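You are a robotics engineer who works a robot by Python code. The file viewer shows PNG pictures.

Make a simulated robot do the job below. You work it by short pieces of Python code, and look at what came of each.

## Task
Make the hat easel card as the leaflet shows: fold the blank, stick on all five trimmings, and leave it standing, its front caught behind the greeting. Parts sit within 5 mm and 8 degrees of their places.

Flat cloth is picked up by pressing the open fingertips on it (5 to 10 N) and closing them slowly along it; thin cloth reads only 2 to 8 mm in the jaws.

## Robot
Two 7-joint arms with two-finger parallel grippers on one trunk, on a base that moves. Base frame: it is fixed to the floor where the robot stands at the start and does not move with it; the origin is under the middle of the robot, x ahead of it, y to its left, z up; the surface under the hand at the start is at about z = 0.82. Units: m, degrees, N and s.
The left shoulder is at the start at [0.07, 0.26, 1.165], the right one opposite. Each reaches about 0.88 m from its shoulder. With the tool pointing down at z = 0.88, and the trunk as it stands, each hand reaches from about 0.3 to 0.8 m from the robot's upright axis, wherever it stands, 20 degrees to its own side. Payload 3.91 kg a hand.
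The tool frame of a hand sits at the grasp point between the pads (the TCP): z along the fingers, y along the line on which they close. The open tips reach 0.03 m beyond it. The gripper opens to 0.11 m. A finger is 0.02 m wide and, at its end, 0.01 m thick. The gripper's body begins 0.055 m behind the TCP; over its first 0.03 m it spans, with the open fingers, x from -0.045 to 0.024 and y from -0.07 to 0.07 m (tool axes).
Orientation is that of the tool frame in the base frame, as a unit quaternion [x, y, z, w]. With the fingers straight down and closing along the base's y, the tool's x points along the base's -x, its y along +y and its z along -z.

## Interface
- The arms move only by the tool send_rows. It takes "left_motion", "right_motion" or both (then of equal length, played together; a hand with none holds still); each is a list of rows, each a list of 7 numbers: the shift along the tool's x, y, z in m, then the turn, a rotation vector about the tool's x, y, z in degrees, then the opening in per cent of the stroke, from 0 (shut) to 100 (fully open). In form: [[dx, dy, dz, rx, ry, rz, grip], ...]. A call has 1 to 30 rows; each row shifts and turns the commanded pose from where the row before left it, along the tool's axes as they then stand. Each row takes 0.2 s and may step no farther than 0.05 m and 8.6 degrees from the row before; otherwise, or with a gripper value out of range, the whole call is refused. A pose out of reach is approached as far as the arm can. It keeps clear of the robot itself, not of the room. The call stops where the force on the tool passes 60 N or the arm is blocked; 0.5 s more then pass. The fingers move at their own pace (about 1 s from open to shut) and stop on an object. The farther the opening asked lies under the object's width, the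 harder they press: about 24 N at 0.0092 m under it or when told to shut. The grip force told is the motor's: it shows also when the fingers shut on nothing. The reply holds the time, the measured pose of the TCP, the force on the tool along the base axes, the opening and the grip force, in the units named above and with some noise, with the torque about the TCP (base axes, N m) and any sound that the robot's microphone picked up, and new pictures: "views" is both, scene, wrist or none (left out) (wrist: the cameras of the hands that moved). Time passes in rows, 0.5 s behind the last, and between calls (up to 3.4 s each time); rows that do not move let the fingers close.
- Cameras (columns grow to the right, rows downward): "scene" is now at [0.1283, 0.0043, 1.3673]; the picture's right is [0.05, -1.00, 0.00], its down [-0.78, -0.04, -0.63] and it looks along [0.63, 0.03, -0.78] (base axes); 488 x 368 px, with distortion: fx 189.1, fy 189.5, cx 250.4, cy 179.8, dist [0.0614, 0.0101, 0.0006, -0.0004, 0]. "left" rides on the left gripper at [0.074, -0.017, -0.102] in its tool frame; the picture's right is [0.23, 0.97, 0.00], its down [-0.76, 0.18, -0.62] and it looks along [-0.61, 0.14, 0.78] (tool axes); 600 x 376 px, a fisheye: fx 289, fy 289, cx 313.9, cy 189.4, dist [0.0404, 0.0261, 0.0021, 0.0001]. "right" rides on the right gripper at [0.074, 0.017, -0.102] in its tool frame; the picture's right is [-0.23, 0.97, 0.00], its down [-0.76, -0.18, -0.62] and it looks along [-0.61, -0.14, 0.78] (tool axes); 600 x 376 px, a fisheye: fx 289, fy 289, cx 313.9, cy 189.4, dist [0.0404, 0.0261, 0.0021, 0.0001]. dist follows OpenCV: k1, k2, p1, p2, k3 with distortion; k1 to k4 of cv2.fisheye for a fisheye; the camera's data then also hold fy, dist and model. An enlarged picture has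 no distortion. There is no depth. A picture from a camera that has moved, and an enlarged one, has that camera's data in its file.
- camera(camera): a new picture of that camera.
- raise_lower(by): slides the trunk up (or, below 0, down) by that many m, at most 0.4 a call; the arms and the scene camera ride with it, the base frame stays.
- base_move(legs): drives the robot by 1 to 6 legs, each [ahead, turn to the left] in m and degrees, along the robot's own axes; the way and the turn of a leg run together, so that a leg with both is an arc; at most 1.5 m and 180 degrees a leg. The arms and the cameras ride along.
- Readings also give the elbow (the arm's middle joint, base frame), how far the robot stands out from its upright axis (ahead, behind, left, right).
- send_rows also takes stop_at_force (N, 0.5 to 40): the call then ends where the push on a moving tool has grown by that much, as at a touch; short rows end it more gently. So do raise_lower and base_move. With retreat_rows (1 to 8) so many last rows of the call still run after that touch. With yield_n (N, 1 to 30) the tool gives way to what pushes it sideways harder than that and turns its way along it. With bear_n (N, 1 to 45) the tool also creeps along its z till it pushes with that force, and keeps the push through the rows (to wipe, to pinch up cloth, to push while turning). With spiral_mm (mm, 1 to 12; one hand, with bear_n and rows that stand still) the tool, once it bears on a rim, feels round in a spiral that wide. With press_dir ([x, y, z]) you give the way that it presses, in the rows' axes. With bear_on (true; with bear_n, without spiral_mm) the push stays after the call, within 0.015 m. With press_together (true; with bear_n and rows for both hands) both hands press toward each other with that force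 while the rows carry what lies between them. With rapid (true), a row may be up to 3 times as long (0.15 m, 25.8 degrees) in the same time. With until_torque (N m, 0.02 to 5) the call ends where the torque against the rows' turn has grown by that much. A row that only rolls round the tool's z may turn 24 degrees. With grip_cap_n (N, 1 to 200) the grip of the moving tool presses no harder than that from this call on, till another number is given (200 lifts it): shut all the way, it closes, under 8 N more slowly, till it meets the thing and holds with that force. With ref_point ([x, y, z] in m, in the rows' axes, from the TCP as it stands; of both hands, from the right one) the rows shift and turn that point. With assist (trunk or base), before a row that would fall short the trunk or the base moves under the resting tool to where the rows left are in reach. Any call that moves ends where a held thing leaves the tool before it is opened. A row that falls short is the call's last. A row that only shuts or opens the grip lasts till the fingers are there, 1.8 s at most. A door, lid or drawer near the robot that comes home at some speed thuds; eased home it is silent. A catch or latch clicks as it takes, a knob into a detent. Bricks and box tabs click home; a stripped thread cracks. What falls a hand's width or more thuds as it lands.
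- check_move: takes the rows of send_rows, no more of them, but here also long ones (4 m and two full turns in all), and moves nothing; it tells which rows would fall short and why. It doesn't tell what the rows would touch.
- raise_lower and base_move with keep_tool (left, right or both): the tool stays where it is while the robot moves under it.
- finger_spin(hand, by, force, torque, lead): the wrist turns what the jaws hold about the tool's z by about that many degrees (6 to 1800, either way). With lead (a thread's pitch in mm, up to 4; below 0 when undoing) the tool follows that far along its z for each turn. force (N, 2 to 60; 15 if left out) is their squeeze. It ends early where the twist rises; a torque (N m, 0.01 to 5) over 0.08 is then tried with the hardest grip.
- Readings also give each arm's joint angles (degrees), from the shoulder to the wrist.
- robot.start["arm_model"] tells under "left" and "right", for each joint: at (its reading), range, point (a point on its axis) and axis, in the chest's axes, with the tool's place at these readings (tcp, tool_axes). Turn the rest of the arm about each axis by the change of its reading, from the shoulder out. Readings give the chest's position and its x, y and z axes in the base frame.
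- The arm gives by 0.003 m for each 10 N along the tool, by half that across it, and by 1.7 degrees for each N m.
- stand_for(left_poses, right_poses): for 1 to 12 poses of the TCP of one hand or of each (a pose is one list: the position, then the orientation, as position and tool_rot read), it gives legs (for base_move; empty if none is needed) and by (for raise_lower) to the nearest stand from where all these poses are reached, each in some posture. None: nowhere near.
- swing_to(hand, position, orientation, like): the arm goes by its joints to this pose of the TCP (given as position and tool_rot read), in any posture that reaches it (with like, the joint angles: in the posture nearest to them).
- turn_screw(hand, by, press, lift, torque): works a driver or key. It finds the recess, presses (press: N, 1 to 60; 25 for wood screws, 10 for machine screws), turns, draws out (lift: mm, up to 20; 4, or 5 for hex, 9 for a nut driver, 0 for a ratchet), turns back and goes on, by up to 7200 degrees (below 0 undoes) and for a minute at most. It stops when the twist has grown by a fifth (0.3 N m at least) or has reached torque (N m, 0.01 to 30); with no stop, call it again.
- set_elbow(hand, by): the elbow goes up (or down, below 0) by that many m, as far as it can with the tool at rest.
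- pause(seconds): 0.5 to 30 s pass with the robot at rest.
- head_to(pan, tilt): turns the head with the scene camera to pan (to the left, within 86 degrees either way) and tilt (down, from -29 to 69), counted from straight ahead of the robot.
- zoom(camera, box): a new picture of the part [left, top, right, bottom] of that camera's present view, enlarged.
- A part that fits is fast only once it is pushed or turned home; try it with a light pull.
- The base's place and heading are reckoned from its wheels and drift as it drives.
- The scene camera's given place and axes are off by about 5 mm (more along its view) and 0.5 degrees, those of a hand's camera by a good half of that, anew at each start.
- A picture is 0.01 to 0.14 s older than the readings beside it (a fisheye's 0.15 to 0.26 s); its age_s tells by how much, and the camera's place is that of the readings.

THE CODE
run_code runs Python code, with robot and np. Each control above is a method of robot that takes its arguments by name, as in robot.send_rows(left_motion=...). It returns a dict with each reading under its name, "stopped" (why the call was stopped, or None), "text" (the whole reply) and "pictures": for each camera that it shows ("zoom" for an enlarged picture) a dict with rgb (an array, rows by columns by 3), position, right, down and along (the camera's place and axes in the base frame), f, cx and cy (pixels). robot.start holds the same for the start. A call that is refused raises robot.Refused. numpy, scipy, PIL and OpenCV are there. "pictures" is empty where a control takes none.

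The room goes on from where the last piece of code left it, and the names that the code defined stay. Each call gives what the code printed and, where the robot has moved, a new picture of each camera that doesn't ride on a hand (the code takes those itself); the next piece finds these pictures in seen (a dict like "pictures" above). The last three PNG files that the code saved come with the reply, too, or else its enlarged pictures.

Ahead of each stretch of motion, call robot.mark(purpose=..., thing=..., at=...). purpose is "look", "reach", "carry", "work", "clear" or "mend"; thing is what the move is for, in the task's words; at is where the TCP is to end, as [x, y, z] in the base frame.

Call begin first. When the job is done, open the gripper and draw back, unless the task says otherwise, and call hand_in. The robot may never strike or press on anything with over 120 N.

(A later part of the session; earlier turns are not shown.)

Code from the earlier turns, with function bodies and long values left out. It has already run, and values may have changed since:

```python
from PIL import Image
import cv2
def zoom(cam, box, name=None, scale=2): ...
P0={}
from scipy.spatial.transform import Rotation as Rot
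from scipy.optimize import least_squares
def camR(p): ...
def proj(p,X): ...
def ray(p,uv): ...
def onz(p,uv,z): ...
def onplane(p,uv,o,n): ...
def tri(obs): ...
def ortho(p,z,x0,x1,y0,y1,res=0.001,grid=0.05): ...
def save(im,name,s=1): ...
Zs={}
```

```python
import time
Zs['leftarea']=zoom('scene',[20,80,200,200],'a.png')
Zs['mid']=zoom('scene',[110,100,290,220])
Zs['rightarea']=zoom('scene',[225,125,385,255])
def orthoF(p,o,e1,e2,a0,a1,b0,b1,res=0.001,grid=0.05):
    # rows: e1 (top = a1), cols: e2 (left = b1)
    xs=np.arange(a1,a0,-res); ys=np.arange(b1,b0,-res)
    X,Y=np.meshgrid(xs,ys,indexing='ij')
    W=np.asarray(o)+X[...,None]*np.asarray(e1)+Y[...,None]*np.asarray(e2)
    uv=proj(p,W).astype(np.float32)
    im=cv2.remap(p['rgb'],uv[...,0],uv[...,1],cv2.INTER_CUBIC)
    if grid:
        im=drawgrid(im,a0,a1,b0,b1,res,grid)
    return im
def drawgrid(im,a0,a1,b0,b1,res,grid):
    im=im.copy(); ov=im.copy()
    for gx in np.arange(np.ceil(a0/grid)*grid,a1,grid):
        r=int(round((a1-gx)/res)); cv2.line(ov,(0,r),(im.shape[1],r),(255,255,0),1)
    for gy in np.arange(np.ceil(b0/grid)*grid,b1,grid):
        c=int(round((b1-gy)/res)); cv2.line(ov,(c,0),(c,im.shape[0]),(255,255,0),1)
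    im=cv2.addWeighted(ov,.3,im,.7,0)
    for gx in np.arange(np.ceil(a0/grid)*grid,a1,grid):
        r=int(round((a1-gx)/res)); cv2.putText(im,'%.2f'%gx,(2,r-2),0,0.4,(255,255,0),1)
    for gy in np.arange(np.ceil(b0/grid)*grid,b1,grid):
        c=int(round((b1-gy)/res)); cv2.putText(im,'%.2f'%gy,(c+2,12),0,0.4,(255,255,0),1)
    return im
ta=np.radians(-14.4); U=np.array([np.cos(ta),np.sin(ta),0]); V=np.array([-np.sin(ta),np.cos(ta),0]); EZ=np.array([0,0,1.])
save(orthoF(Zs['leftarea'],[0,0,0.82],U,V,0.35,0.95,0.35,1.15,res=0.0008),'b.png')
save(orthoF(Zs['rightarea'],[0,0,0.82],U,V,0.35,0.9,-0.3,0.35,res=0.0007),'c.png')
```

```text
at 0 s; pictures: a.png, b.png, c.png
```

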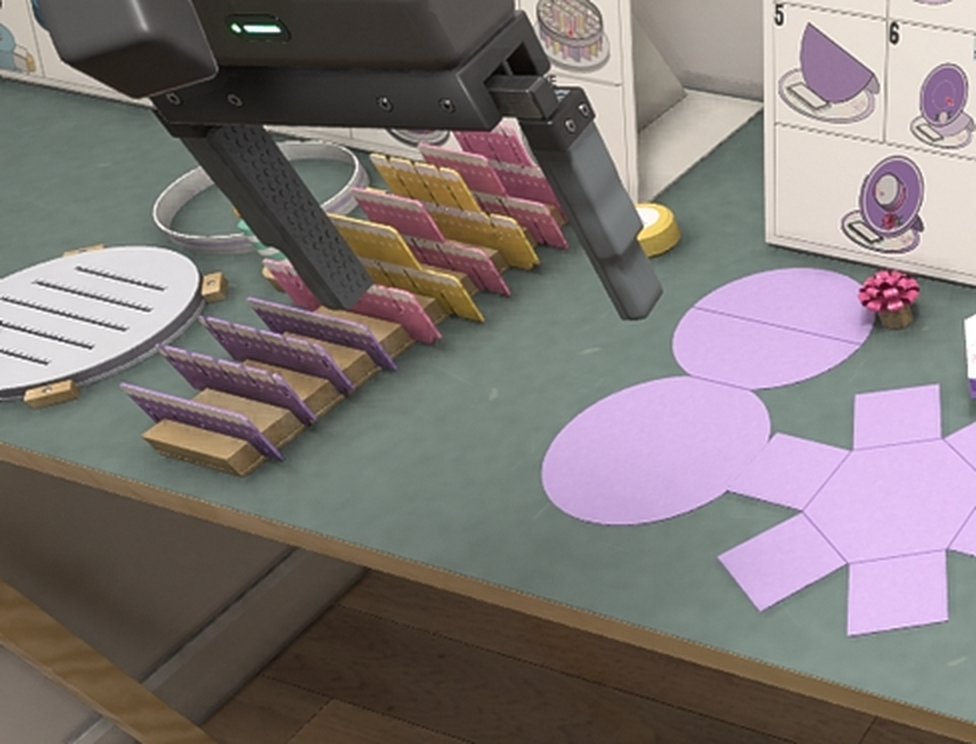

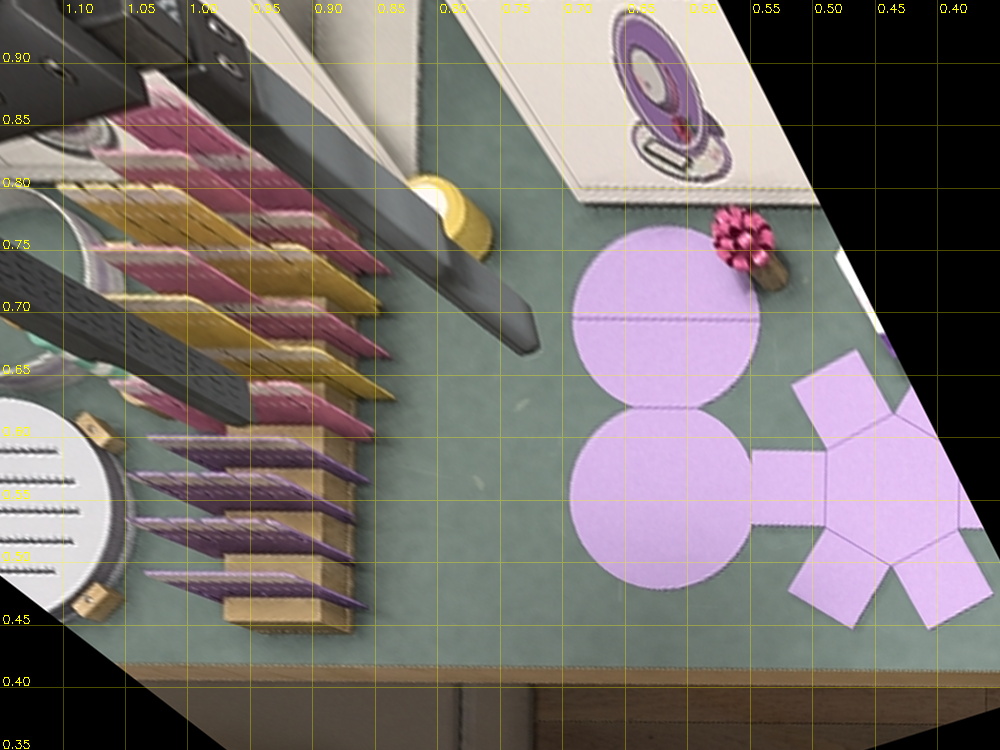

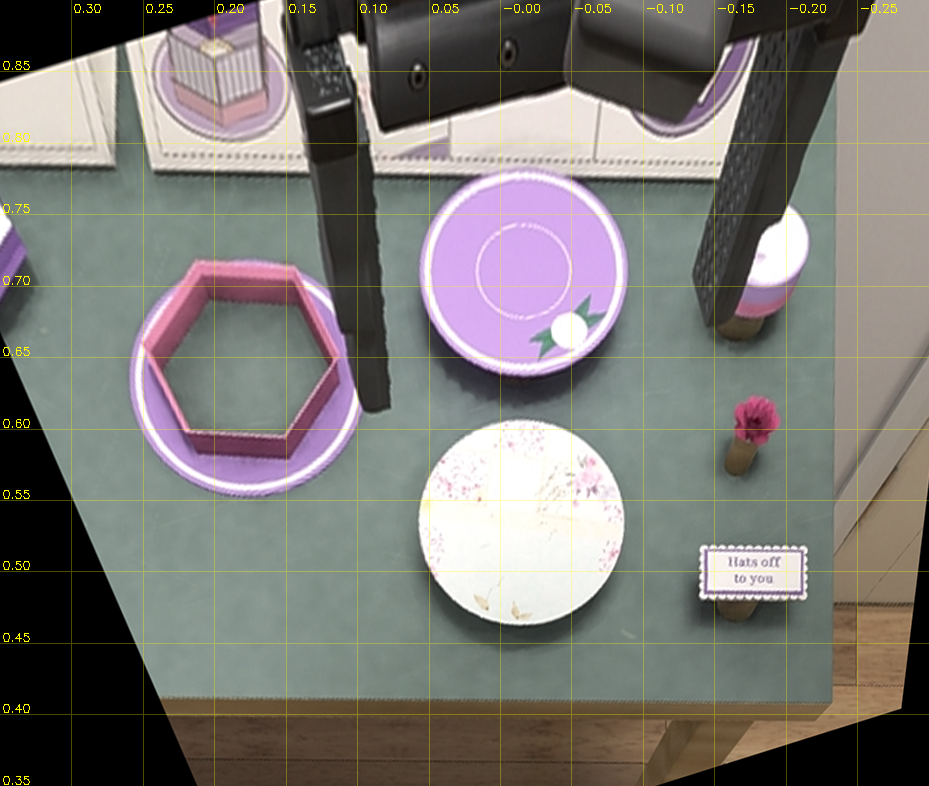

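```python
Zs['leaf']=zoom('scene',[155,40,260,140],'a.png')
```

```text
at 0 s; pictures: a.png
```

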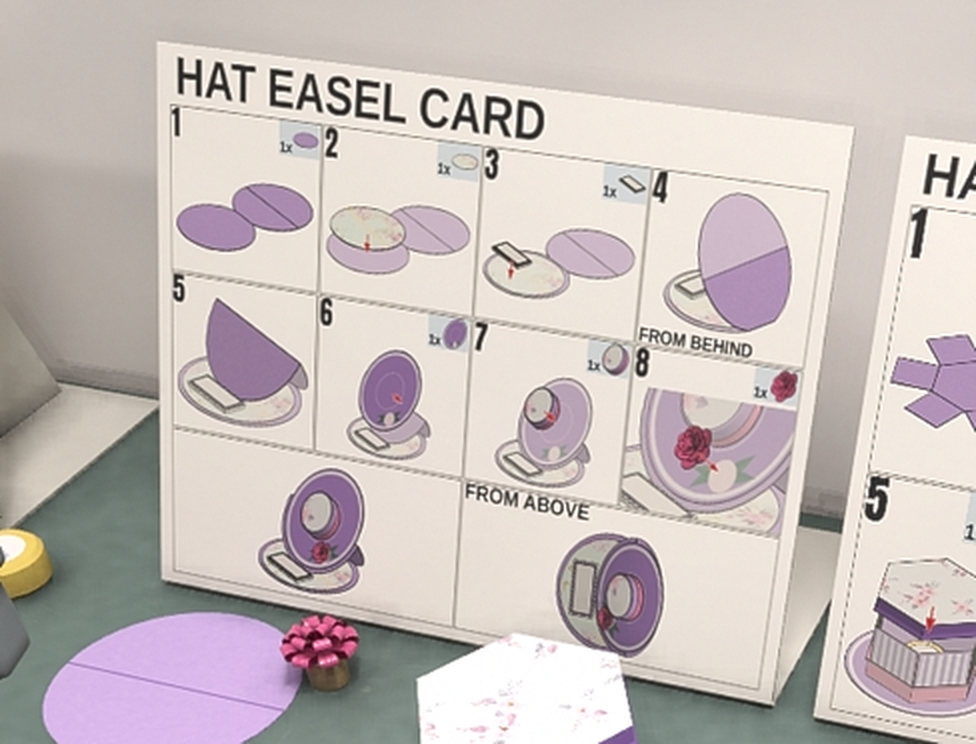

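```python
def px(pts,s=2): return (np.asarray(pts,float)+0.5)/s-0.5
cor=px([[157,41],[854,127],[775,703],[162,580]])  # TL,TR,BR,BL
def leafpts(q):
    x,y,yaw,tilt,w,h=q
    e2=np.array([np.sin(yaw),-np.cos(yaw),0]) # to the right
    a=np.array([np.cos(yaw),np.sin(yaw),0])
    e1=np.cos(tilt)*EZ+np.sin(tilt)*a
    o=np.array([x,y,0.822])
    return np.array([o+h*e1,o+h*e1+w*e2,o+w*e2,o]),o,e1,e2
s=least_squares(lambda q:(proj(Zs['leaf'],leafpts(q)[0])-cor).ravel(),[0.93,0.46,-0.25,0.2,0.42,0.297])
print(s.x,np.degrees(s.x[2:4]),s.fun)
_,Lo,Le1,Le2=leafpts(s.x); Lw,Lh=s.x[4:6]
def leafimg(cam,a0,a1,b0,b1,res=0.0002,n=3,plane=None):
    # a: up from the foot, b: to the right
    Lo_,Le1_,Le2_=plane if plane is not None else (Lo,Le1,Le2)
    p=robot.camera(camera=cam)['pictures'][cam]
    c=proj(p,np.array([Lo_+a*Le1_+b*Le2_ for a in (a0,a1) for b in (b0,b1)]))
    box=[int(c[:,0].min()-2),int(c[:,1].min()-2),int(c[:,0].max()+3),int(c[:,1].max()+3)]
    acc=0
    for i in range(n):
        z=zoom(cam,box)
        acc=acc+orthoF(z,Lo_,Le1_,-Le2_,a0,a1,-b1,-b0,res=res,grid=0).astype(float)
    return (acc/n).astype(np.uint8)
save(orthoF(Zs['leaf'],Lo,Le1,-Le2,0,Lh,-Lw,0,res=0.0004,grid=0.02),'a.png')
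imA=leafimg('scene',0.0,0.11,0.25,0.37,res=0.000125); save(imA,'b.png')
imF=leafimg('scene',0.0,0.11,0.05,0.17,res=0.000125); save(imF,'c.png')
```

```text
[ 0.9306  0.4665 -0.2535  0.5287  0.4143  0.2956] [-14.5225  30.2901] [-0.3188  0.3913  0.6485 -0.2657 -0.6955 -0.0896  0.3094 -0.0131]
at 0 s; pictures: a.png, b.png, c.png
```

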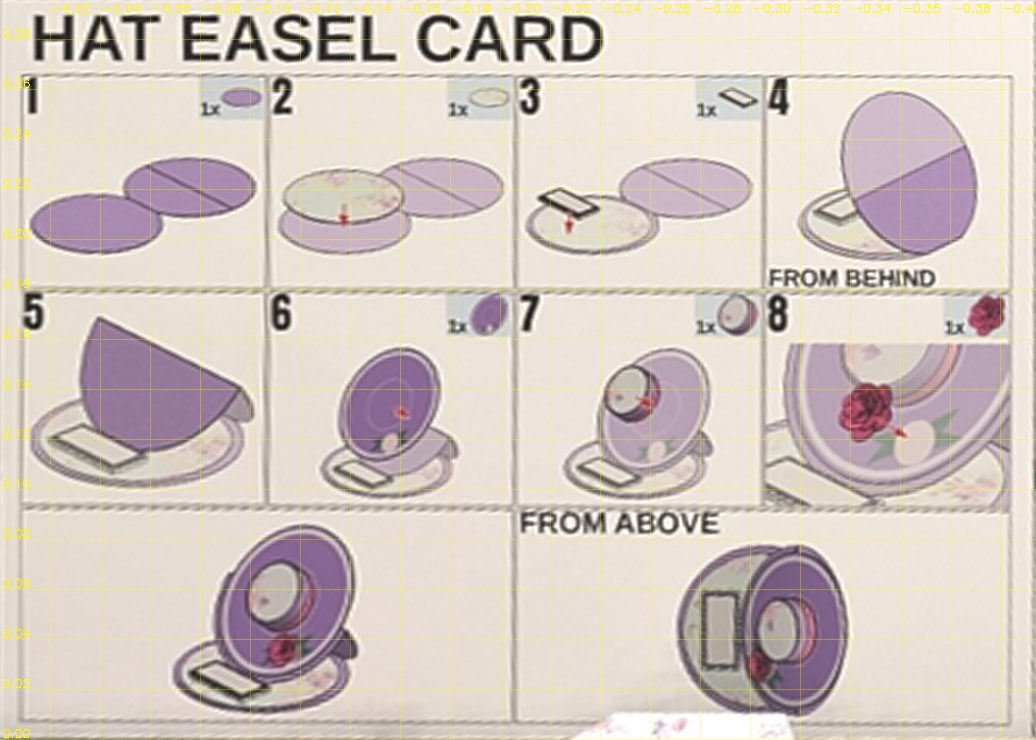

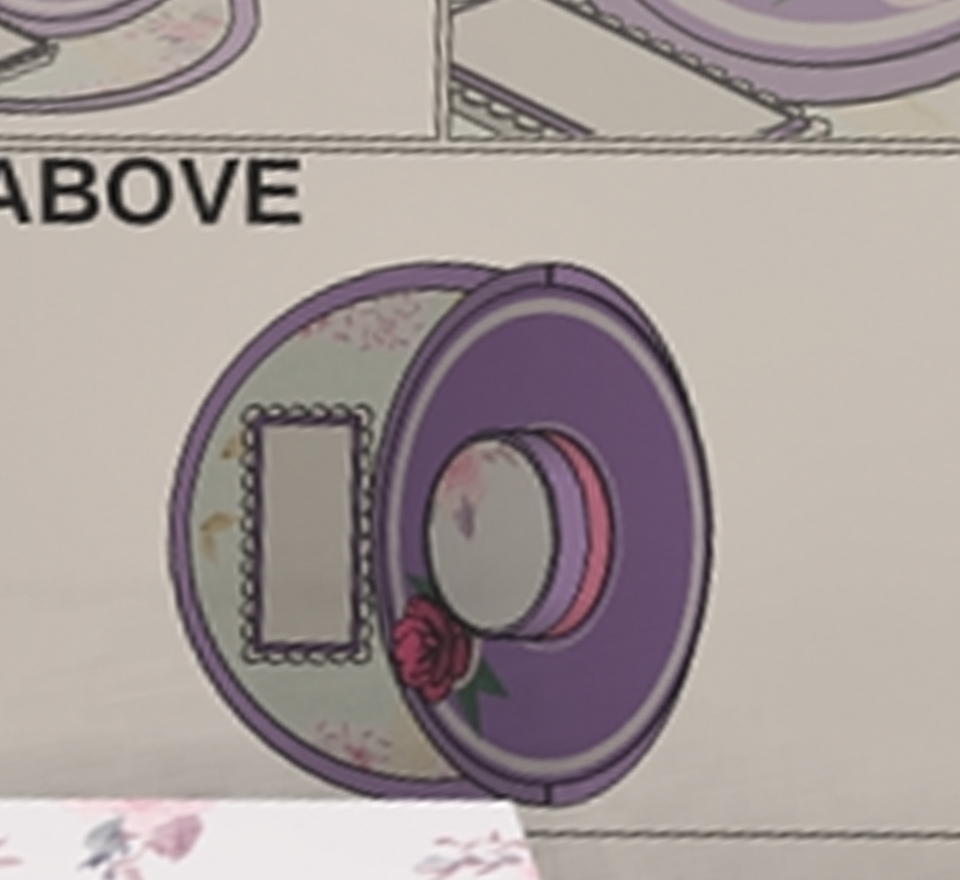

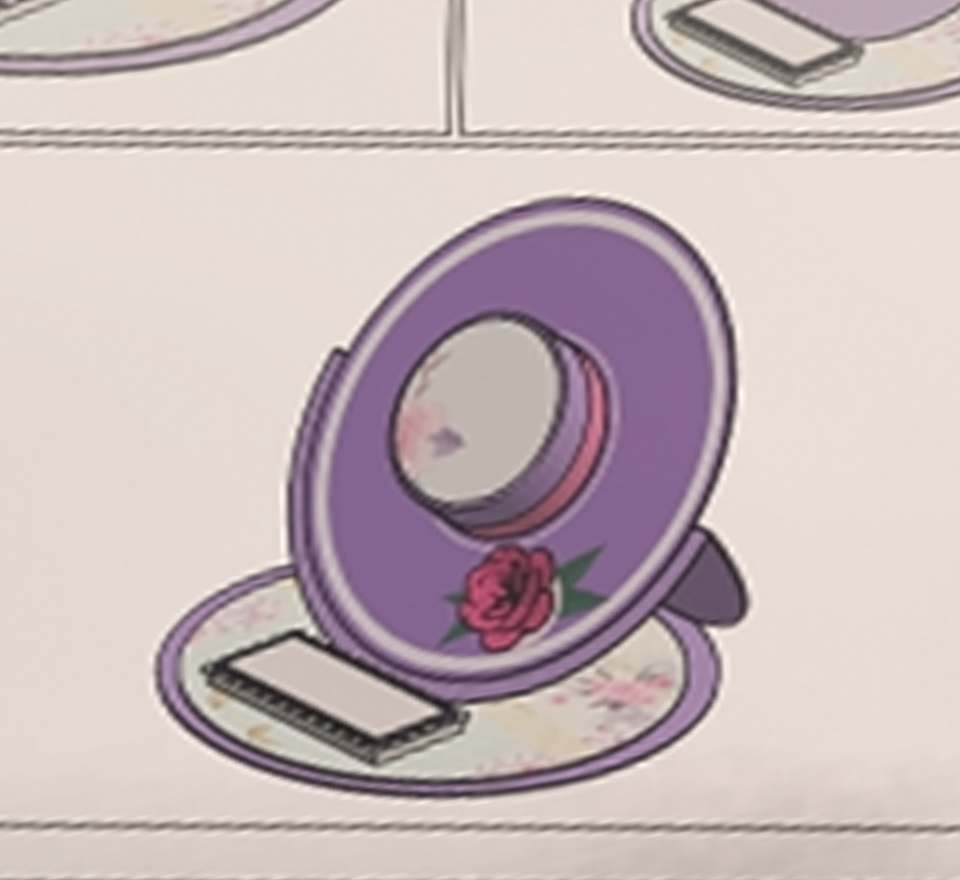

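```python
Zs['Rliner']=zoom('right',[245,80,355,180],'a.png',1.5)
Zs['Rgreet']=zoom('right',[165,90,235,140],'b.png',1.5)
Zs['Rbrim']=zoom('right',[195,175,345,250],'c.png',1.5)
for k in ['Rliner','Rgreet','Rbrim']: print(Zs[k]['rgb'].shape)
AM=robot.start['arm_model']
def fk(side,q,full=False):
    m=AM[side]; R=np.eye(3); t=np.zeros(3); pts=[]; axs=[]
    for i in range(7):
        a=np.array(m['axis'][i]); a=a/np.linalg.norm(a); p=np.array(m['point'][i])
        pts.append(R@p+t); axs.append(R@a)
        Ri=Rot.from_rotvec(a*np.radians(q[i]-m['at'][i])).as_matrix()
        t=t+R@(p-Ri@p); R=R@Ri
    T=np.array(m['tool_axes']).T
    if full: return R@np.array(m['tcp'])+t, R@T, np.array(pts), np.array(axs)
    return R@np.array(m['tcp'])+t, R@T
for sd in AM:
    print(sd, fk(sd,[0,0,0,2,0,0,0],True))
```

```text
Traceback (most recent call last):
  File "code11", line 2, in <module>
    Zs['Rliner']=zoom('right',[245,80,355,180],'a.png',1.5)
                 ~~~~^^^^^^^^^^^^^^^^^^^^^^^^^^^^^^^^^^^^^^
  File "code2", line 7, in zoom
    im=im.resize((im.width*scale,im.height*scale),Image.LANCZOS)
TypeError: 'float' object cannot be interpreted as an integer
at 0 s; pictures: 032_zoom.png
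```

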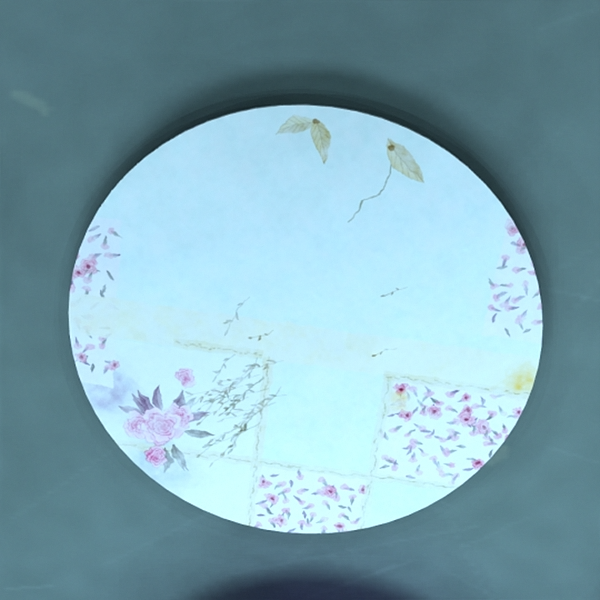

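```python
def zoom(cam, box, name=None, scale=2):
    r=robot.zoom(camera=cam, box=[int(round(b)) for b in box])
    z=r['pictures']['zoom']; z['cam']=cam
    if name: save(z['rgb'],name,scale)
    return z
Zs['Rliner']=zoom('right',[245,80,355,180])
Zs['Rgreet']=zoom('right',[165,90,235,140],'a.png',1.5)
Zs['Rbrim']=zoom('right',[195,175,345,250],'b.png',1.5)
Zs['crown']=zoom('scene',[335,150,375,185],'c.png',2)
for k in ['Rliner','Rgreet','Rbrim']: print(Zs[k]['rgb'].shape)
AM=robot.start['arm_model']
def fk(side,q,full=False):
    m=AM[side]; R=np.eye(3); t=np.zeros(3); pts=[]; axs=[]
    for i in range(7):
        a=np.array(m['axis'][i]); a=a/np.linalg.norm(a); p=np.array(m['point'][i])
        pts.append(R@p+t); axs.append(R@a)
        Ri=Rot.from_rotvec(a*np.radians(q[i]-m['at'][i])).as_matrix()
        t=t+R@(p-Ri@p); R=R@Ri
    T=np.array(m['tool_axes']).T
    if full: return R@np.array(m['tcp'])+t, R@T, np.array(pts), np.array(axs)
    return R@np.array(m['tcp'])+t, R@T
for sd in AM:
    print(sd, *fk(sd,[0,0,0,2,0,0,0],True),sep='\n')
```

```text
(600, 600, 3)
(600, 600, 3)
(600, 600, 3)
left
[ 0.0875  0.26   -0.8787]
[[-0.9994 -0.      0.0352]
 [-0.      1.     -0.    ]
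 [-0.0352 -0.     -0.9994]]
[[ 0.0698  0.1877  0.0001]
 [ 0.0698  0.26    0.0001]
 [ 0.0698  0.26   -0.1134]
 [ 0.1009  0.26   -0.3783]
 [ 0.0781  0.26   -0.6114]
 [ 0.0808  0.26   -0.6888]
 [ 0.0828  0.26   -0.7438]]
[[ 0.     -1.     -0.0001]
 [ 1.     -0.      0.0003]
 [-0.0002 -0.      1.    ]
 [ 0.0001 -1.     -0.    ]
 [ 0.9994  0.      0.0351]
 [ 0.0001 -1.     -0.0001]
 [-0.0352  0.      0.9994]]
right
[ 0.0874 -0.2603 -0.8786]
[[-0.9994  0.0001  0.0351]
 [ 0.0001  1.     -0.0002]
 [-0.0351 -0.0002 -0.9994]]
[[ 0.0698 -0.1879  0.0001]
 [ 0.0698 -0.2603  0.0001]
 [ 0.0698 -0.2603 -0.1134]
 [ 0.1009 -0.2603 -0.3782]
 [ 0.0781 -0.2604 -0.6112]
 [ 0.0808 -0.2603 -0.6887]
 [ 0.0827 -0.2603 -0.7436]]
[[ 0.     -1.     -0.0001]
 [-1.      0.     -0.0003]
 [ 0.0002  0.     -1.    ]
 [-0.     -1.      0.0001]
 [-0.9994  0.     -0.0351]
 [-0.     -1.      0.0002]
 [ 0.0351 -0.0002 -0.9994]]
at 0 s; pictures: a.png, b.png, c.png
```

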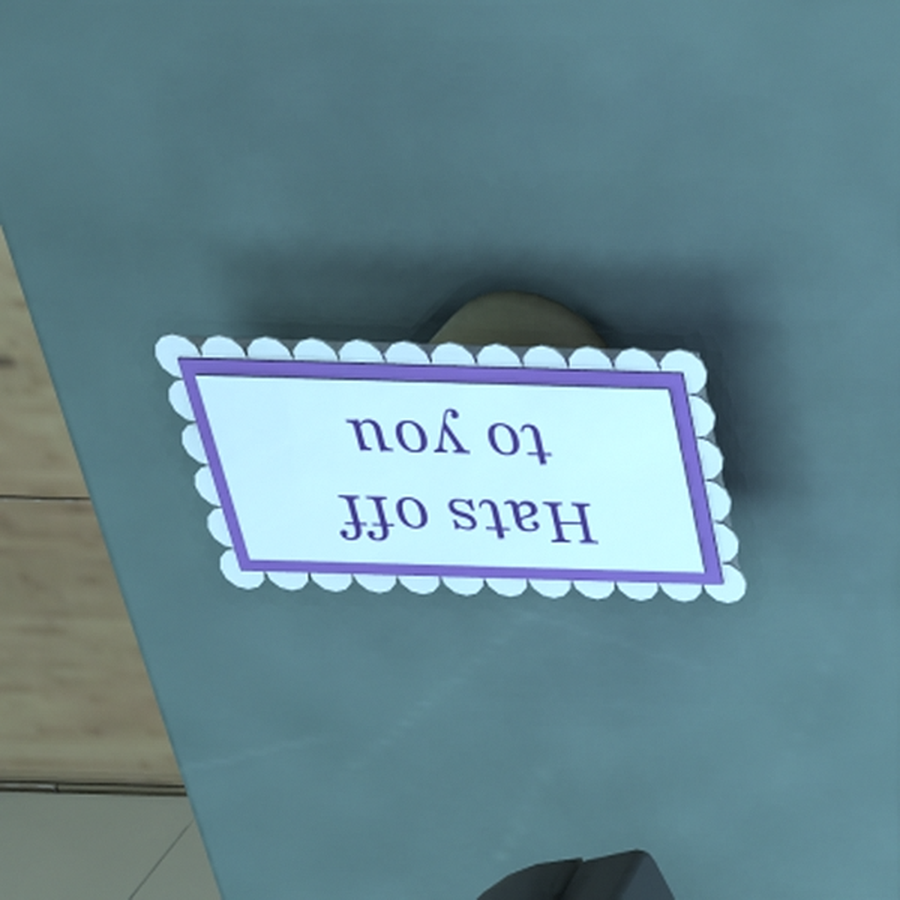

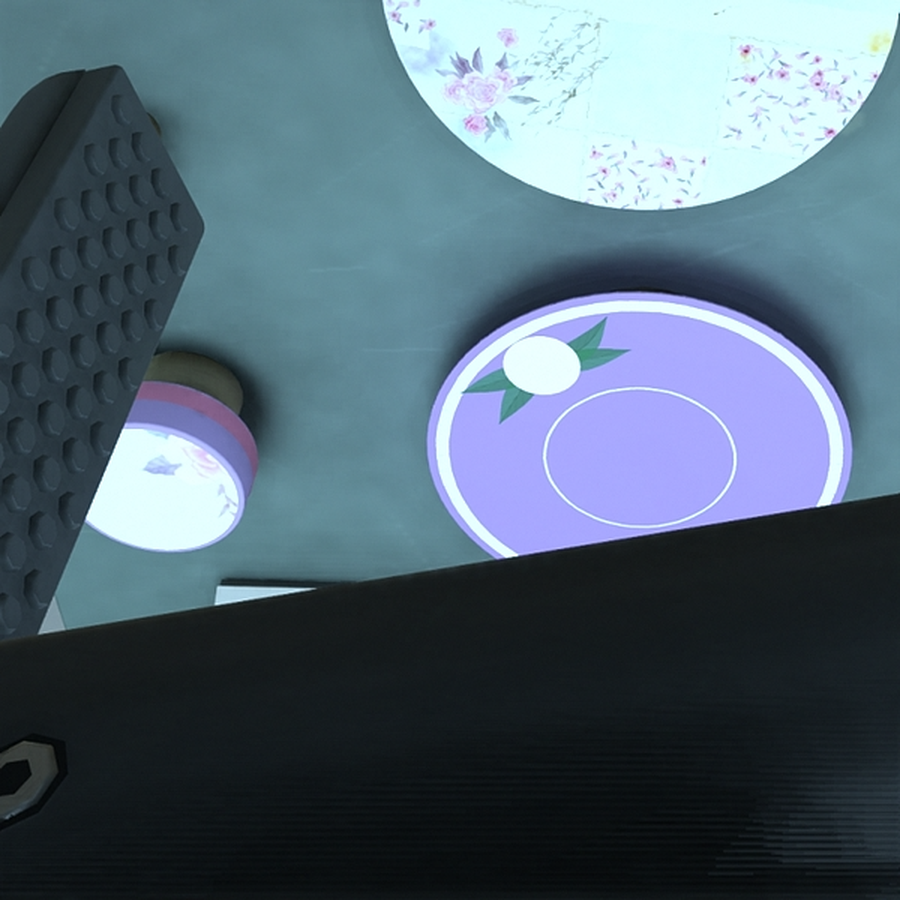

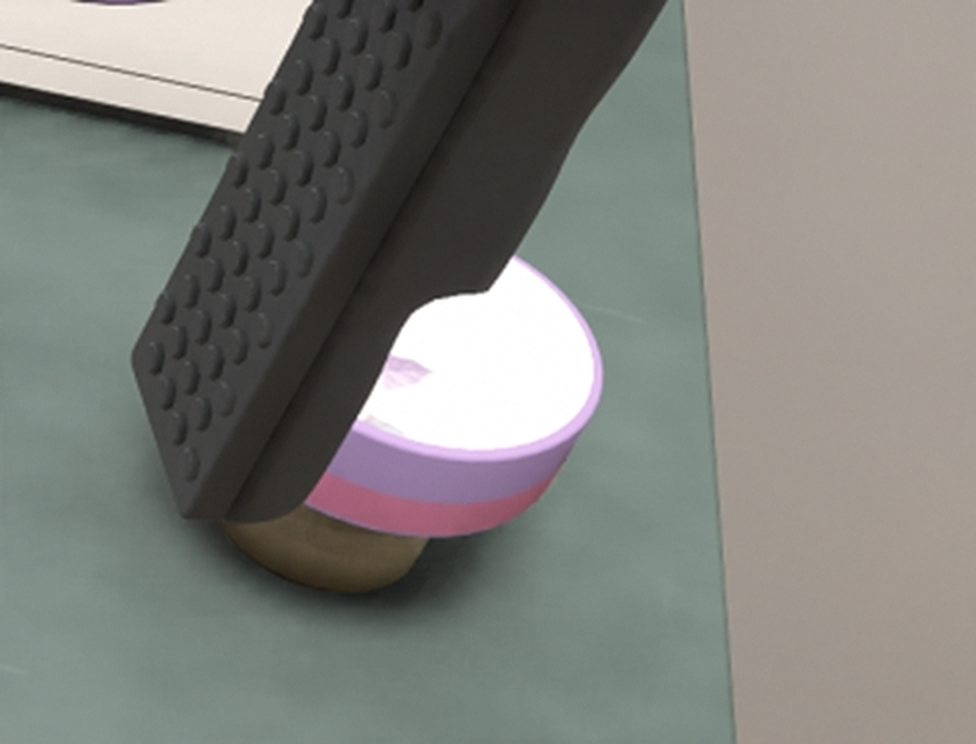

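```python
def TR(r,side): return np.array(r[side+'_position'],float), Rot.from_quat(r[side+'_tool_rot']).as_matrix()
pR,RR=TR(robot.start,'right'); pL,RL=TR(robot.start,'left')
for nm,p,pts,s_ in [('rcam',Zs['Rbrim'],[[118,66],[204,228],[84,70]],1.5),('scene',Zs['crown'],[[132,358],[187,518],[232,518]],2)]:
    X=onplane(p,px(pts,s_),pR+RR@[0,-0.055,0],RR[:,1]); print(nm,(X-pR)@RR)
for a,b in [([118,66],[187,518]),([204,228],[132,358])]:
    X,res=tri([(Zs['Rbrim'],px(a,1.5)),(Zs['crown'],px(b,2))]); print((X-pR)@RR,res)
def UV(X): X=np.asarray(X); return np.stack([X@U,X@V,X[...,2]],-1)
# greeting corners (purple frame)
for a,b in [([179,357],[645,644]),([684,373],[298,553]),([722,584],[305,429]),([243,570],[640,512])]:
    X,res=tri([(Zs['Rgreet'],px(a,1.5)),(Zs['greet'],px(b,2))]); print('greet',UV(X),res)
for a,b in [([315,121],[414,593]),([391,146],[320,540]),([401,390],[356,260]),([185,378],[650,341]),([154,457],[712,253])]:
    X,res=tri([(Zs['Rliner'],px(a,1)),(Zs['liner'],px(b,2))]); print('liner',UV(X),res)
for a,b in [([462,392],[732,506]),([500,423],[681,450]),([607,317],[487,563]),([631,350],[461,512])]:
    X,res=tri([(Zs['Rbrim'],px(a,1.5)),(Zs['brim'],px(b,2))]); print('brim',UV(X),res)
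for a,b in [([241,272],[616,604]),([116,495],[719,479]),([356,600],[562,442]),([491,395],[460,563]),([459,772],[507,352]),([633,844],[385,324]),([143,890],[739,259]),([497,125],[440,700])]:
    X,res=tri([(Zs['blankL'],px(a,2)),(Zs['blank'],px(b,2))]); print('blank',UV(X),res)
zf1=zoom('scene',[262,95,322,180],'a.png',2)
zf2=zoom('right',[400,90,540,230],'b.png',1.5)
zf3=zoom('right',[110,130,250,270],'c.png',1.5)
```

```text
rcam [[ 0.0093 -0.055   0.0347]
 [-0.0104 -0.055   0.0348]
 [ 0.0124 -0.055   0.0287]]
scene [[-0.0144 -0.055   0.0412]
 [ 0.0054 -0.055   0.0405]
 [ 0.0112 -0.055   0.0337]]
[ 0.0089 -0.0541  0.036 ] [0.0014 0.0014]
[-0.0124 -0.0553  0.0386] [0.0015 0.0015]
greet [ 0.466  -0.2017  0.8477] [0.002 0.002]
greet [ 0.4692 -0.1374  0.8424] [0.0018 0.0018]
greet [ 0.4994 -0.1379  0.8431] [0.0018 0.0018]
greet [ 0.495  -0.2008  0.8503] [0.0018 0.0018]
liner [ 0.457  -0.0119  0.8356] [0.001 0.001]
liner [0.4634 0.0089 0.836 ] [0.0009 0.0009]
liner [0.5448 0.0139 0.8265] [0.0004 0.0004]
liner [ 0.5413 -0.0527  0.8279] [0.0011 0.0011]
liner [ 0.5711 -0.0641  0.8267] [0.0015 0.0015]
brim [ 0.6914 -0.0796  0.809 ] [0.001 0.001]
brim [ 0.7098 -0.0679  0.8048] [0.001 0.001]
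brim [ 0.6536 -0.0285  0.8132] [0.0007 0.0007]
brim [ 0.6703 -0.0212  0.81  ] [0.0003 0.0003]
blank [0.538  0.4996 0.8079] [0.0003 0.0003]
blank [0.602  0.4996 0.8065] [0.0012 0.0012]
blank [0.604  0.5628 0.8045] [0.0014 0.0014]
blank [0.5423 0.5634 0.803 ] [0.0002 0.0002]
blank [0.6439 0.6135 0.7994] [0.0012 0.0012]
blank [0.6465 0.6681 0.7967] [0.0013 0.0013]
blank [0.7135 0.5572 0.804 ] [0.0026 0.0026]
blank [0.4855 0.5314 0.806 ] [0.0004 0.0004]
at 0 s; pictures: a.png, b.png, c.png
```

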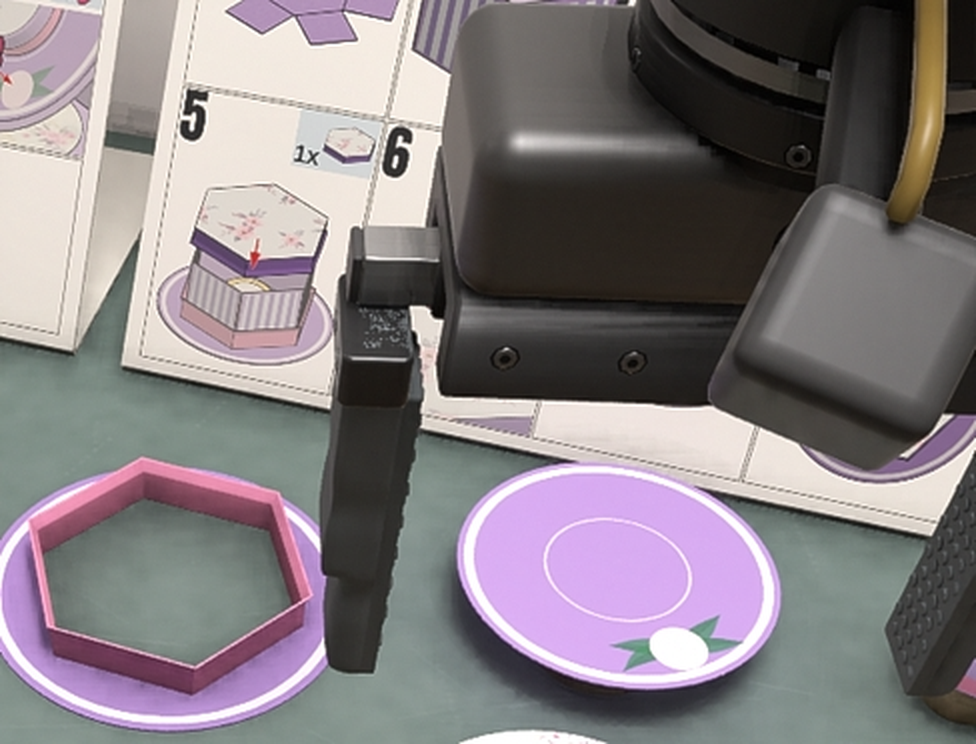

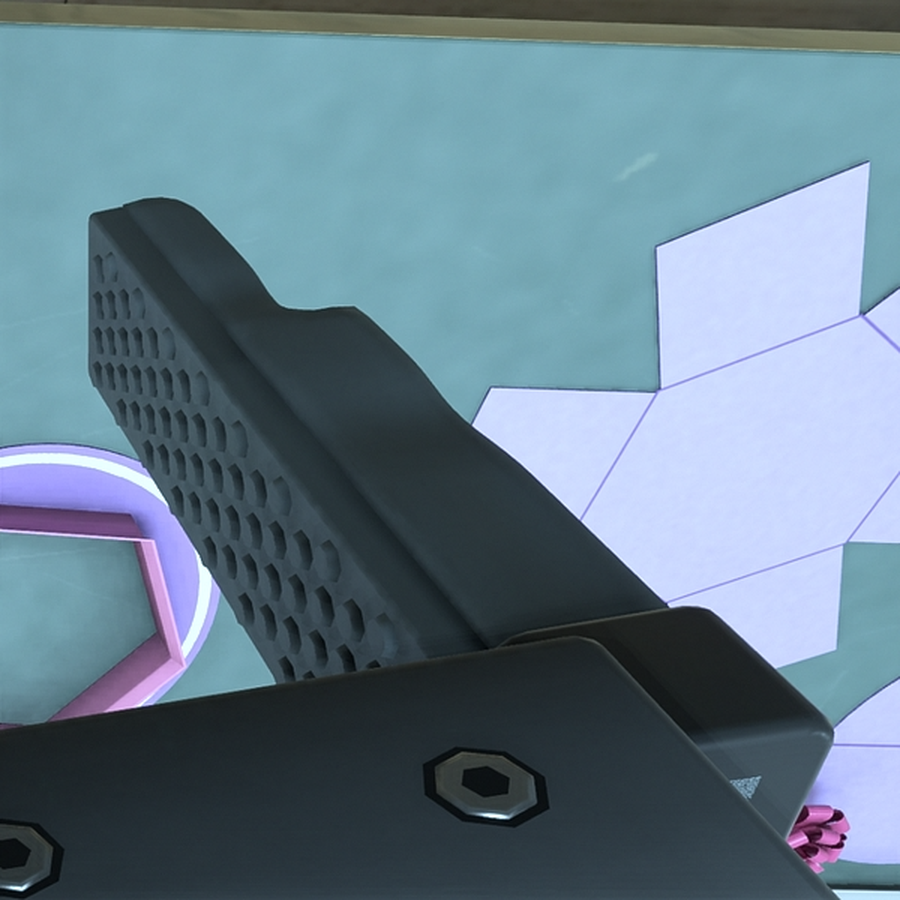

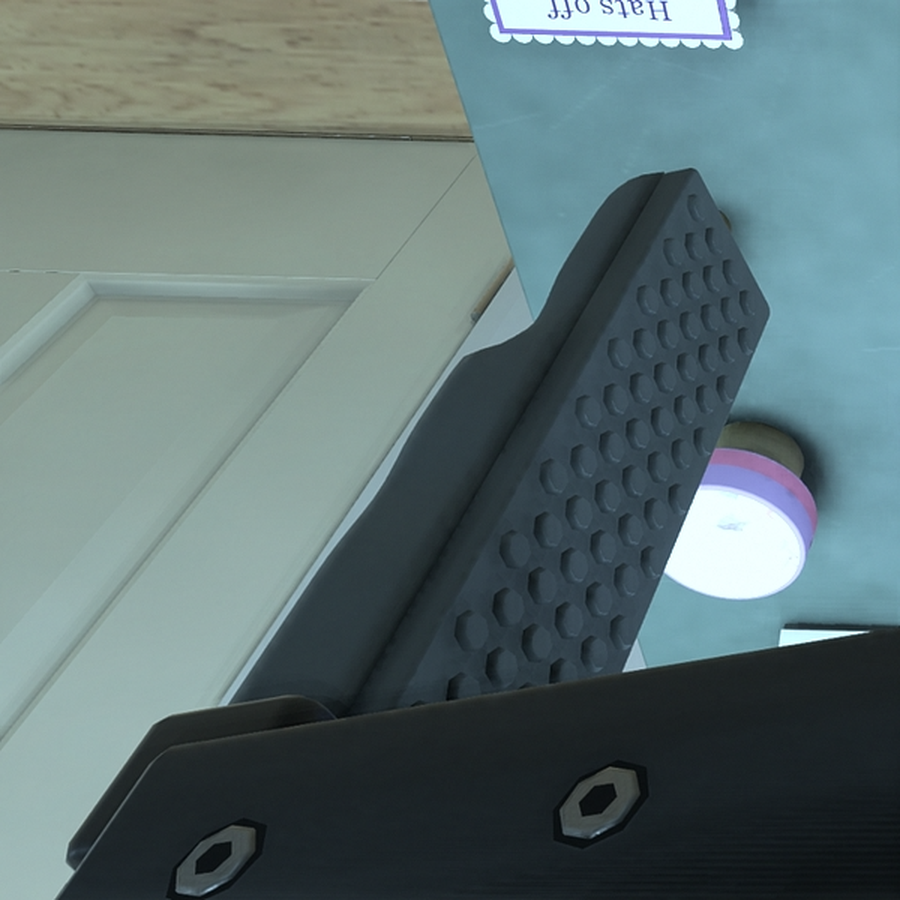

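```python
def unit(v): v=np.asarray(v,float); return v/np.linalg.norm(v)
def frame(z,y=None,x=None):
    z=unit(z)
    if y is not None:
        y=unit(np.asarray(y)-np.dot(y,z)*z); x=np.cross(y,z)
    else:
        x=unit(np.asarray(x)-np.dot(x,z)*z); y=np.cross(z,x)
    return np.stack([x,y,z],1)
def rotv(a,deg): return Rot.from_rotvec(unit(a)*np.radians(deg)).as_matrix()
AMn={sd:dict(ax=np.array([unit(a) for a in AM[sd]['axis']]),pt=np.array(AM[sd]['point']),at=np.array(AM[sd]['at']),rg=np.array(AM[sd]['range']),T=np.array(AM[sd]['tool_axes']).T,tcp=np.array(AM[sd]['tcp'])) for sd in AM}
def rod(a,t):
    K=np.array([[0,-a[2],a[1]],[a[2],0,-a[0]],[-a[1],a[0],0]]); return np.eye(3)+np.sin(t)*K+(1-np.cos(t))*K@K
def fk(side,q,full=False):
    m=AMn[side]; R=np.eye(3); t=np.zeros(3); pts=np.zeros((7,3)); axs=np.zeros((7,3)); d=np.radians(np.asarray(q)-m['at'])
    for i in range(7):
        a=m['ax'][i]; p=m['pt'][i]; pts[i]=R@p+t; axs[i]=R@a
        Ri=rod(a,d[i]); t=t+R@(p-Ri@p); R=R@Ri
    if full: return R@m['tcp']+t,R@m['T'],pts,axs
    return R@m['tcp']+t,R@m['T']
def logR(R):
    w=np.array([R[2,1]-R[1,2],R[0,2]-R[2,0],R[1,0]-R[0,1]])/2; s=np.linalg.norm(w); c=(np.trace(R)-1)/2
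    if s<1e-6: return w if c>0 else Rot.from_matrix(R).as_rotvec()
    return w/s*np.arctan2(s,c)
def ik(side,p,R,q0,it=60,center=0.15):
    m=AMn[side]; lo,hi=m['rg'].T; q=np.array(q0,float); mid=(lo+hi)/2
    for k in range(it):
        pp,RR_,pts,axs=fk(side,q,True)
        e=np.r_[p-pp,0.2*logR(R@RR_.T)]
        J=np.vstack([np.cross(axs,pp-pts).T,0.2*axs.T])
        Ji=J.T@np.linalg.inv(J@J.T+2e-4*np.eye(6))
        g=np.exp(-(q-lo)/15)-np.exp(-(hi-q)/15)
        dq=np.degrees(Ji@e)+(np.eye(7)-np.linalg.pinv(J)@J)@g*(20*center if k<it-10 else 0)
        dq*=min(1,20/np.abs(dq).max()) if np.abs(dq).max()>0 else 1
        q=np.clip(q+dq,lo,hi)
    pp,RR_=fk(side,q); err=np.linalg.norm(np.r_[p-pp,0.2*logR(R@RR_.T)])
    return q,err,min((q-lo).min(),(hi-q).min())
ZT=0.82
eu,ev=np.array([1.,0,0]),np.array([0,1.,0])
def taskposes(psi=105,Cb=(0.487,0.622)):
    a=rotv(EZ,psi)@eu; b=np.cross(EZ,a); C=np.array([*Cb,ZT]); L={};Rr={}
    L['drag0']=(np.array([0.555,0.617,ZT+.035]),frame(-EZ,x=-eu))
    L['drag1']=(C+[0,0,.035],frame(-EZ,x=-a))
    H=C+a*0.0707
    for th in (0,80,165):
        d=np.cos(np.radians(th))*a+np.sin(np.radians(th))*EZ; n=-np.sin(np.radians(th))*a+np.cos(np.radians(th))*EZ
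        L['fold%d'%th]=(H+d*0.0707+b*0.09,frame(-b,y=-n))
    nf=-a*np.sin(np.radians(49))+EZ*np.cos(np.radians(49)); up=a*np.cos(np.radians(49))+EZ*np.sin(np.radians(49)); Rg=C+a*0.03+EZ*0.058
    L['fold230']=(Rg-up*0.02+b*0.09,frame(-b,y=nf))
    e=np.radians(38)
    L['brimpick']=(np.array([0.70,0.07,ZT+0.05]),frame([0,-np.cos(e),-np.sin(e)],y=-EZ))
    L['brimput']=(Rg+up*0.02+b*0.085,frame(-b,y=-nf))
    Rr['linerpick']=(np.array([0.435,-0.015,ZT+0.028]),frame(eu,y=EZ))
    Rr['linerput']=(C-a*0.08+EZ*0.03,frame(a*np.cos(e)-EZ*np.sin(e),y=EZ))
    Rr['greetpick']=(np.array([0.48,-0.169,ZT+0.06]),frame(-EZ,y=-eu))
    Rr['greetput']=(C-a*0.037+EZ*0.035,frame(-EZ,y=-a))
    Rr['hold']=(C-a*0.085+EZ*0.027,frame(a-EZ,x=EZ))
    Rr['crownpick']=(np.array([0.684,-0.17,ZT+0.07]),frame(-EZ,x=eu))
    Rr['crownpick2']=(np.array([0.684,-0.17,ZT+0.07]),frame(-EZ,x=-eu))
    Rr['crownput']=(Rg+nf*0.04,frame(-nf,x=up))
    return {'left':L,'right':Rr}
rng=np.random.default_rng(0)
def evalstand(u0,v0,hd,zc,TP,seeds=None,nr=4):
    Rz=rotv(EZ,hd); o=np.array([u0,v0,zc]); out={}
    for sd in TP:
        for k,(p,R) in TP[sd].items():
            pc=Rz.T@(p-o); Rc=Rz.T@R; best=None
            cands=([seeds[(sd,k)][0]] if seeds and (sd,k) in seeds else [])+[AMn[sd]['at']]+[np.array([60,30,-40,80,0,0,rng.uniform(-150,150)])+rng.normal(0,25,7) for _ in range(nr)]
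            for q0 in cands:
                q,err,mg=ik(sd,pc,Rc,q0,it=40)
                sc=mg if err<0.002 else -err*1000
                if best is None or sc>best[1]: best=(q,sc)
                if sc>20: break
            out[(sd,k)]=best
    return out
TP=taskposes()
t0=time.time()
for st in [(0.1,0.3,0,1.16),(0.1,0.25,0,1.1),(0.05,0.25,10,1.1),(0.12,0.25,10,1.16)]:
    o=evalstand(*st,TP); print(st,{k[1]:round(v[1]) for k,v in o.items()},time.time()-t0)
```

```text
(0.1, 0.3, 0, 1.16) {'drag0': 12, 'drag1': 12, 'fold0': 16, 'fold80': 0, 'fold165': 9, 'fold230': -134, 'brimpick': 9, 'brimput': -18, 'linerpick': 9, 'linerput': 14, 'greetpick': 3, 'greetput': -227, 'hold': 14, 'crownpick': 17, 'crownpick2': -64, 'crownput': 4} 1.3844656944274902
(0.1, 0.25, 0, 1.1) {'drag0': 14, 'drag1': 10, 'fold0': 10, 'fold80': -68, 'fold165': -18, 'fold230': -174, 'brimpick': 20, 'brimput': -96, 'linerpick': -35, 'linerput': 3, 'greetpick': 14, 'greetput': -290, 'hold': 7, 'crownpick': 8, 'crownpick2': 7, 'crownput': -58} 2.985187530517578
(0.05, 0.25, 10, 1.1) {'drag0': 18, 'drag1': 10, 'fold0': 12, 'fold80': -25, 'fold165': 4, 'fold230': 0, 'brimpick': -114, 'brimput': -36, 'linerpick': -33, 'linerput': 18, 'greetpick': 1, 'greetput': -213, 'hold': 19, 'crownpick': 10, 'crownpick2': 1, 'crownput': 8} 4.590770244598389
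(0.12, 0.25, 10, 1.16) {'drag0': 20, 'drag1': 20, 'fold0': 20, 'fold80': 3, 'fold165': 10, 'fold230': 5, 'brimpick': 3, 'brimput': 1, 'linerpick': 6, 'linerput': 20, 'greetpick': -31, 'greetput': -211, 'hold': 19, 'crownpick': 13, 'crownpick2': 2, 'crownput': 8} 5.871633768081665
at 0 s; pictures: none, as the robot has not moved
```

```python
def skewb(a):
    K=np.zeros(a.shape[:-1]+(3,3)); K[...,0,1]=-a[...,2];K[...,0,2]=a[...,1];K[...,1,0]=a[...,2];K[...,1,2]=-a[...,0];K[...,2,0]=-a[...,1];K[...,2,1]=a[...,0]; return K
def fkb(side,Q):
    m=AMn[side]; N=len(Q); R=np.tile(np.eye(3),(N,1,1)); t=np.zeros((N,3)); pts=np.zeros((N,7,3)); axs=np.zeros((N,7,3)); d=np.radians(Q-m['at'])
    for i in range(7):
        a=m['ax'][i]; p=m['pt'][i]; pts[:,i]=R@p+t; axs[:,i]=R@a; K=skewb(a)
        Ri=np.eye(3)+np.sin(d[:,i])[:,None,None]*K+(1-np.cos(d[:,i]))[:,None,None]*(K@K)
        t=t+np.einsum('nij,nj->ni',R,p-Ri@p); R=R@Ri
    return R@m['tcp']+t,R@m['T'],pts,axs
def ikb(side,P,Rs,Q0,it=40):
    m=AMn[side]; lo,hi=m['rg'].T; Q=np.clip(Q0,lo,hi).astype(float)
    for k in range(it):
        pp,RR_,pts,axs=fkb(side,Q)
        e=np.c_[P-pp,0.2*Rot.from_matrix(Rs@RR_.transpose(0,2,1)).as_rotvec()]
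        J=np.concatenate([np.cross(axs,pp[:,None]-pts),0.2*axs],2).transpose(0,2,1)
        w=np.clip(np.minimum(Q-lo,hi-Q)/15,0.03,1)
        JW=J*w[:,None,:]
        dq=np.degrees(np.einsum('nji,nj->ni',JW,np.linalg.solve(JW@J.transpose(0,2,1)+1e-4*np.eye(6),e[...,None])[...,0]))
        dq*=np.minimum(1,25/np.maximum(np.abs(dq).max(1),1e-9))[:,None]
        Q=np.clip(Q+dq,lo,hi)
    pp,RR_,pts,axs=fkb(side,Q)
    err=np.linalg.norm(np.c_[P-pp,0.2*Rot.from_matrix(Rs@RR_.transpose(0,2,1)).as_rotvec()],axis=1)
    return Q,err,np.minimum(Q-lo,hi-Q),pts
def evalstand(u0,v0,hd,zc,TP,n=40):
    Rz=rotv(EZ,hd); o=np.array([u0,v0,zc]); out={}
    for sd in TP:
        ks=list(TP[sd]); 
        if not ks: continue
        lo,hi=AMn[sd]['rg'].T
        P=np.repeat([Rz.T@(TP[sd][k][0]-o) for k in ks],n,0); Rs=np.repeat([Rz.T@TP[sd][k][1] for k in ks],n,0)
        Q0=rng.uniform([0,-10,-120,30,-60,-80,-150],[140,80,60,120,60,80,150],(len(P),7))
        Q,err,mg,pts=ikb(sd,P,Rs,Q0)
        sc=np.where(err<0.002,mg.min(1),-err*1000).reshape(len(ks),n)
        for i,k in enumerate(ks):
            j=sc[i].argmax(); out[(sd,k)]=(Q[i*n+j],sc[i,j])
    return out
t0=time.time()
for st in [(0.05,0.2,45,1.16),(0.05,0.25,35,1.16),(0.05,0.3,25,1.16),(0.05,0.35,20,1.16),(0.08,0.35,20,1.16),(0.08,0.4,10,1.16),(0.05,0.3,30,1.16),(0.08,0.3,30,1.16),(0.08,0.3,30,1.25),(0.08,0.3,30,1.08),(0.0,0.0,14,1.16)]:
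    o=evalstand(*st,TP); print(st,{k[1]:round(v[1]) for k,v in o.items()})
print(time.time()-t0)
```

```text
(0.05, 0.2, 45, 1.16) {'drag0': -8, 'drag1': 10, 'fold0': 46, 'fold80': 33, 'fold165': 37, 'fold230': 34, 'brimpick': -341, 'brimput': 31, 'linerpick': 3, 'linerput': 20, 'greetpick': 7, 'greetput': 20, 'hold': 40, 'crownpick': 41, 'crownpick2': 27, 'crownput': 47}
(0.05, 0.25, 35, 1.16) {'drag0': 10, 'drag1': 11, 'fold0': 35, 'fold80': 21, 'fold165': 28, 'fold230': 24, 'brimpick': -291, 'brimput': 20, 'linerpick': 7, 'linerput': 20, 'greetpick': 13, 'greetput': 14, 'hold': 41, 'crownpick': 34, 'crownpick2': 33, 'crownput': 42}
(0.05, 0.3, 25, 1.16) {'drag0': 23, 'drag1': 23, 'fold0': 24, 'fold80': 11, 'fold165': 21, 'fold230': 17, 'brimpick': -233, 'brimput': 11, 'linerpick': 10, 'linerput': 22, 'greetpick': 20, 'greetput': 7, 'hold': 44, 'crownpick': 25, 'crownpick2': 32, 'crownput': 36}
(0.05, 0.35, 20, 1.16) {'drag0': 21, 'drag1': 25, 'fold0': 20, 'fold80': 7, 'fold165': 20, 'fold230': 15, 'brimpick': -233, 'brimput': 9, 'linerpick': 13, 'linerput': 23, 'greetpick': 28, 'greetput': 10, 'hold': 41, 'crownpick': 26, 'crownpick2': 20, 'crownput': 37}
(0.08, 0.35, 20, 1.16) {'drag0': 18, 'drag1': 23, 'fold0': 18, 'fold80': 5, 'fold165': 17, 'fold230': 11, 'brimpick': -215, 'brimput': 6, 'linerpick': 11, 'linerput': 21, 'greetpick': 24, 'greetput': 9, 'hold': 37, 'crownpick': 17, 'crownpick2': 22, 'crownput': 36}
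(0.08, 0.4, 10, 1.16) {'drag0': 8, 'drag1': 23, 'fold0': 14, 'fold80': 2, 'fold165': 16, 'fold230': 10, 'brimpick': -160, 'brimput': 3, 'linerpick': 15, 'linerput': 23, 'greetpick': 31, 'greetput': 6, 'hold': 39, 'crownpick': 23, 'crownpick2': 7, 'crownput': 31}
(0.05, 0.3, 30, 1.16) {'drag0': 16, 'drag1': 21, 'fold0': 28, 'fold80': 14, 'fold165': 24, 'fold230': 20, 'brimpick': -288, 'brimput': 15, 'linerpick': 6, 'linerput': 21, 'greetpick': 20, 'greetput': 15, 'hold': 39, 'crownpick': 33, 'crownpick2': 11, 'crownput': 43}
(0.08, 0.3, 30, 1.16) {'drag0': 20, 'drag1': 13, 'fold0': 25, 'fold80': 11, 'fold165': 21, 'fold230': 15, 'brimpick': -274, 'brimput': 11, 'linerpick': 4, 'linerput': 18, 'greetpick': 16, 'greetput': 14, 'hold': 35, 'crownpick': 27, 'crownpick2': 17, 'crownput': 40}
(0.08, 0.3, 30, 1.25) {'drag0': 20, 'drag1': 22, 'fold0': 42, 'fold80': 27, 'fold165': 38, 'fold230': 33, 'brimpick': -296, 'brimput': 27, 'linerpick': 9, 'linerput': 33, 'greetpick': 23, 'greetput': 14, 'hold': 44, 'crownpick': 38, 'crownpick2': 40, 'crownput': 41}
(0.08, 0.3, 30, 1.08) {'drag0': 10, 'drag1': 25, 'fold0': 11, 'fold80': -8, 'fold165': 7, 'fold230': 3, 'brimpick': -238, 'brimput': -6, 'linerpick': -24, 'linerput': 3, 'greetpick': 14, 'greetput': 15, 'hold': 29, 'crownpick': 24, 'crownpick2': 22, 'crownput': 36}
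(0.0, 0.0, 14, 1.16) {'drag0': 20, 'drag1': 11, 'fold0': 43, 'fold80': 45, 'fold165': 42, 'fold230': 40, 'brimpick': -20, 'brimput': 39, 'linerpick': 12, 'linerput': -145, 'greetpick': 18, 'greetput': -318, 'hold': -228, 'crownpick': 15, 'crownpick2': 0, 'crownput': -259}
3.914170503616333
at 0 s; pictures: none, as the robot has not moved
```

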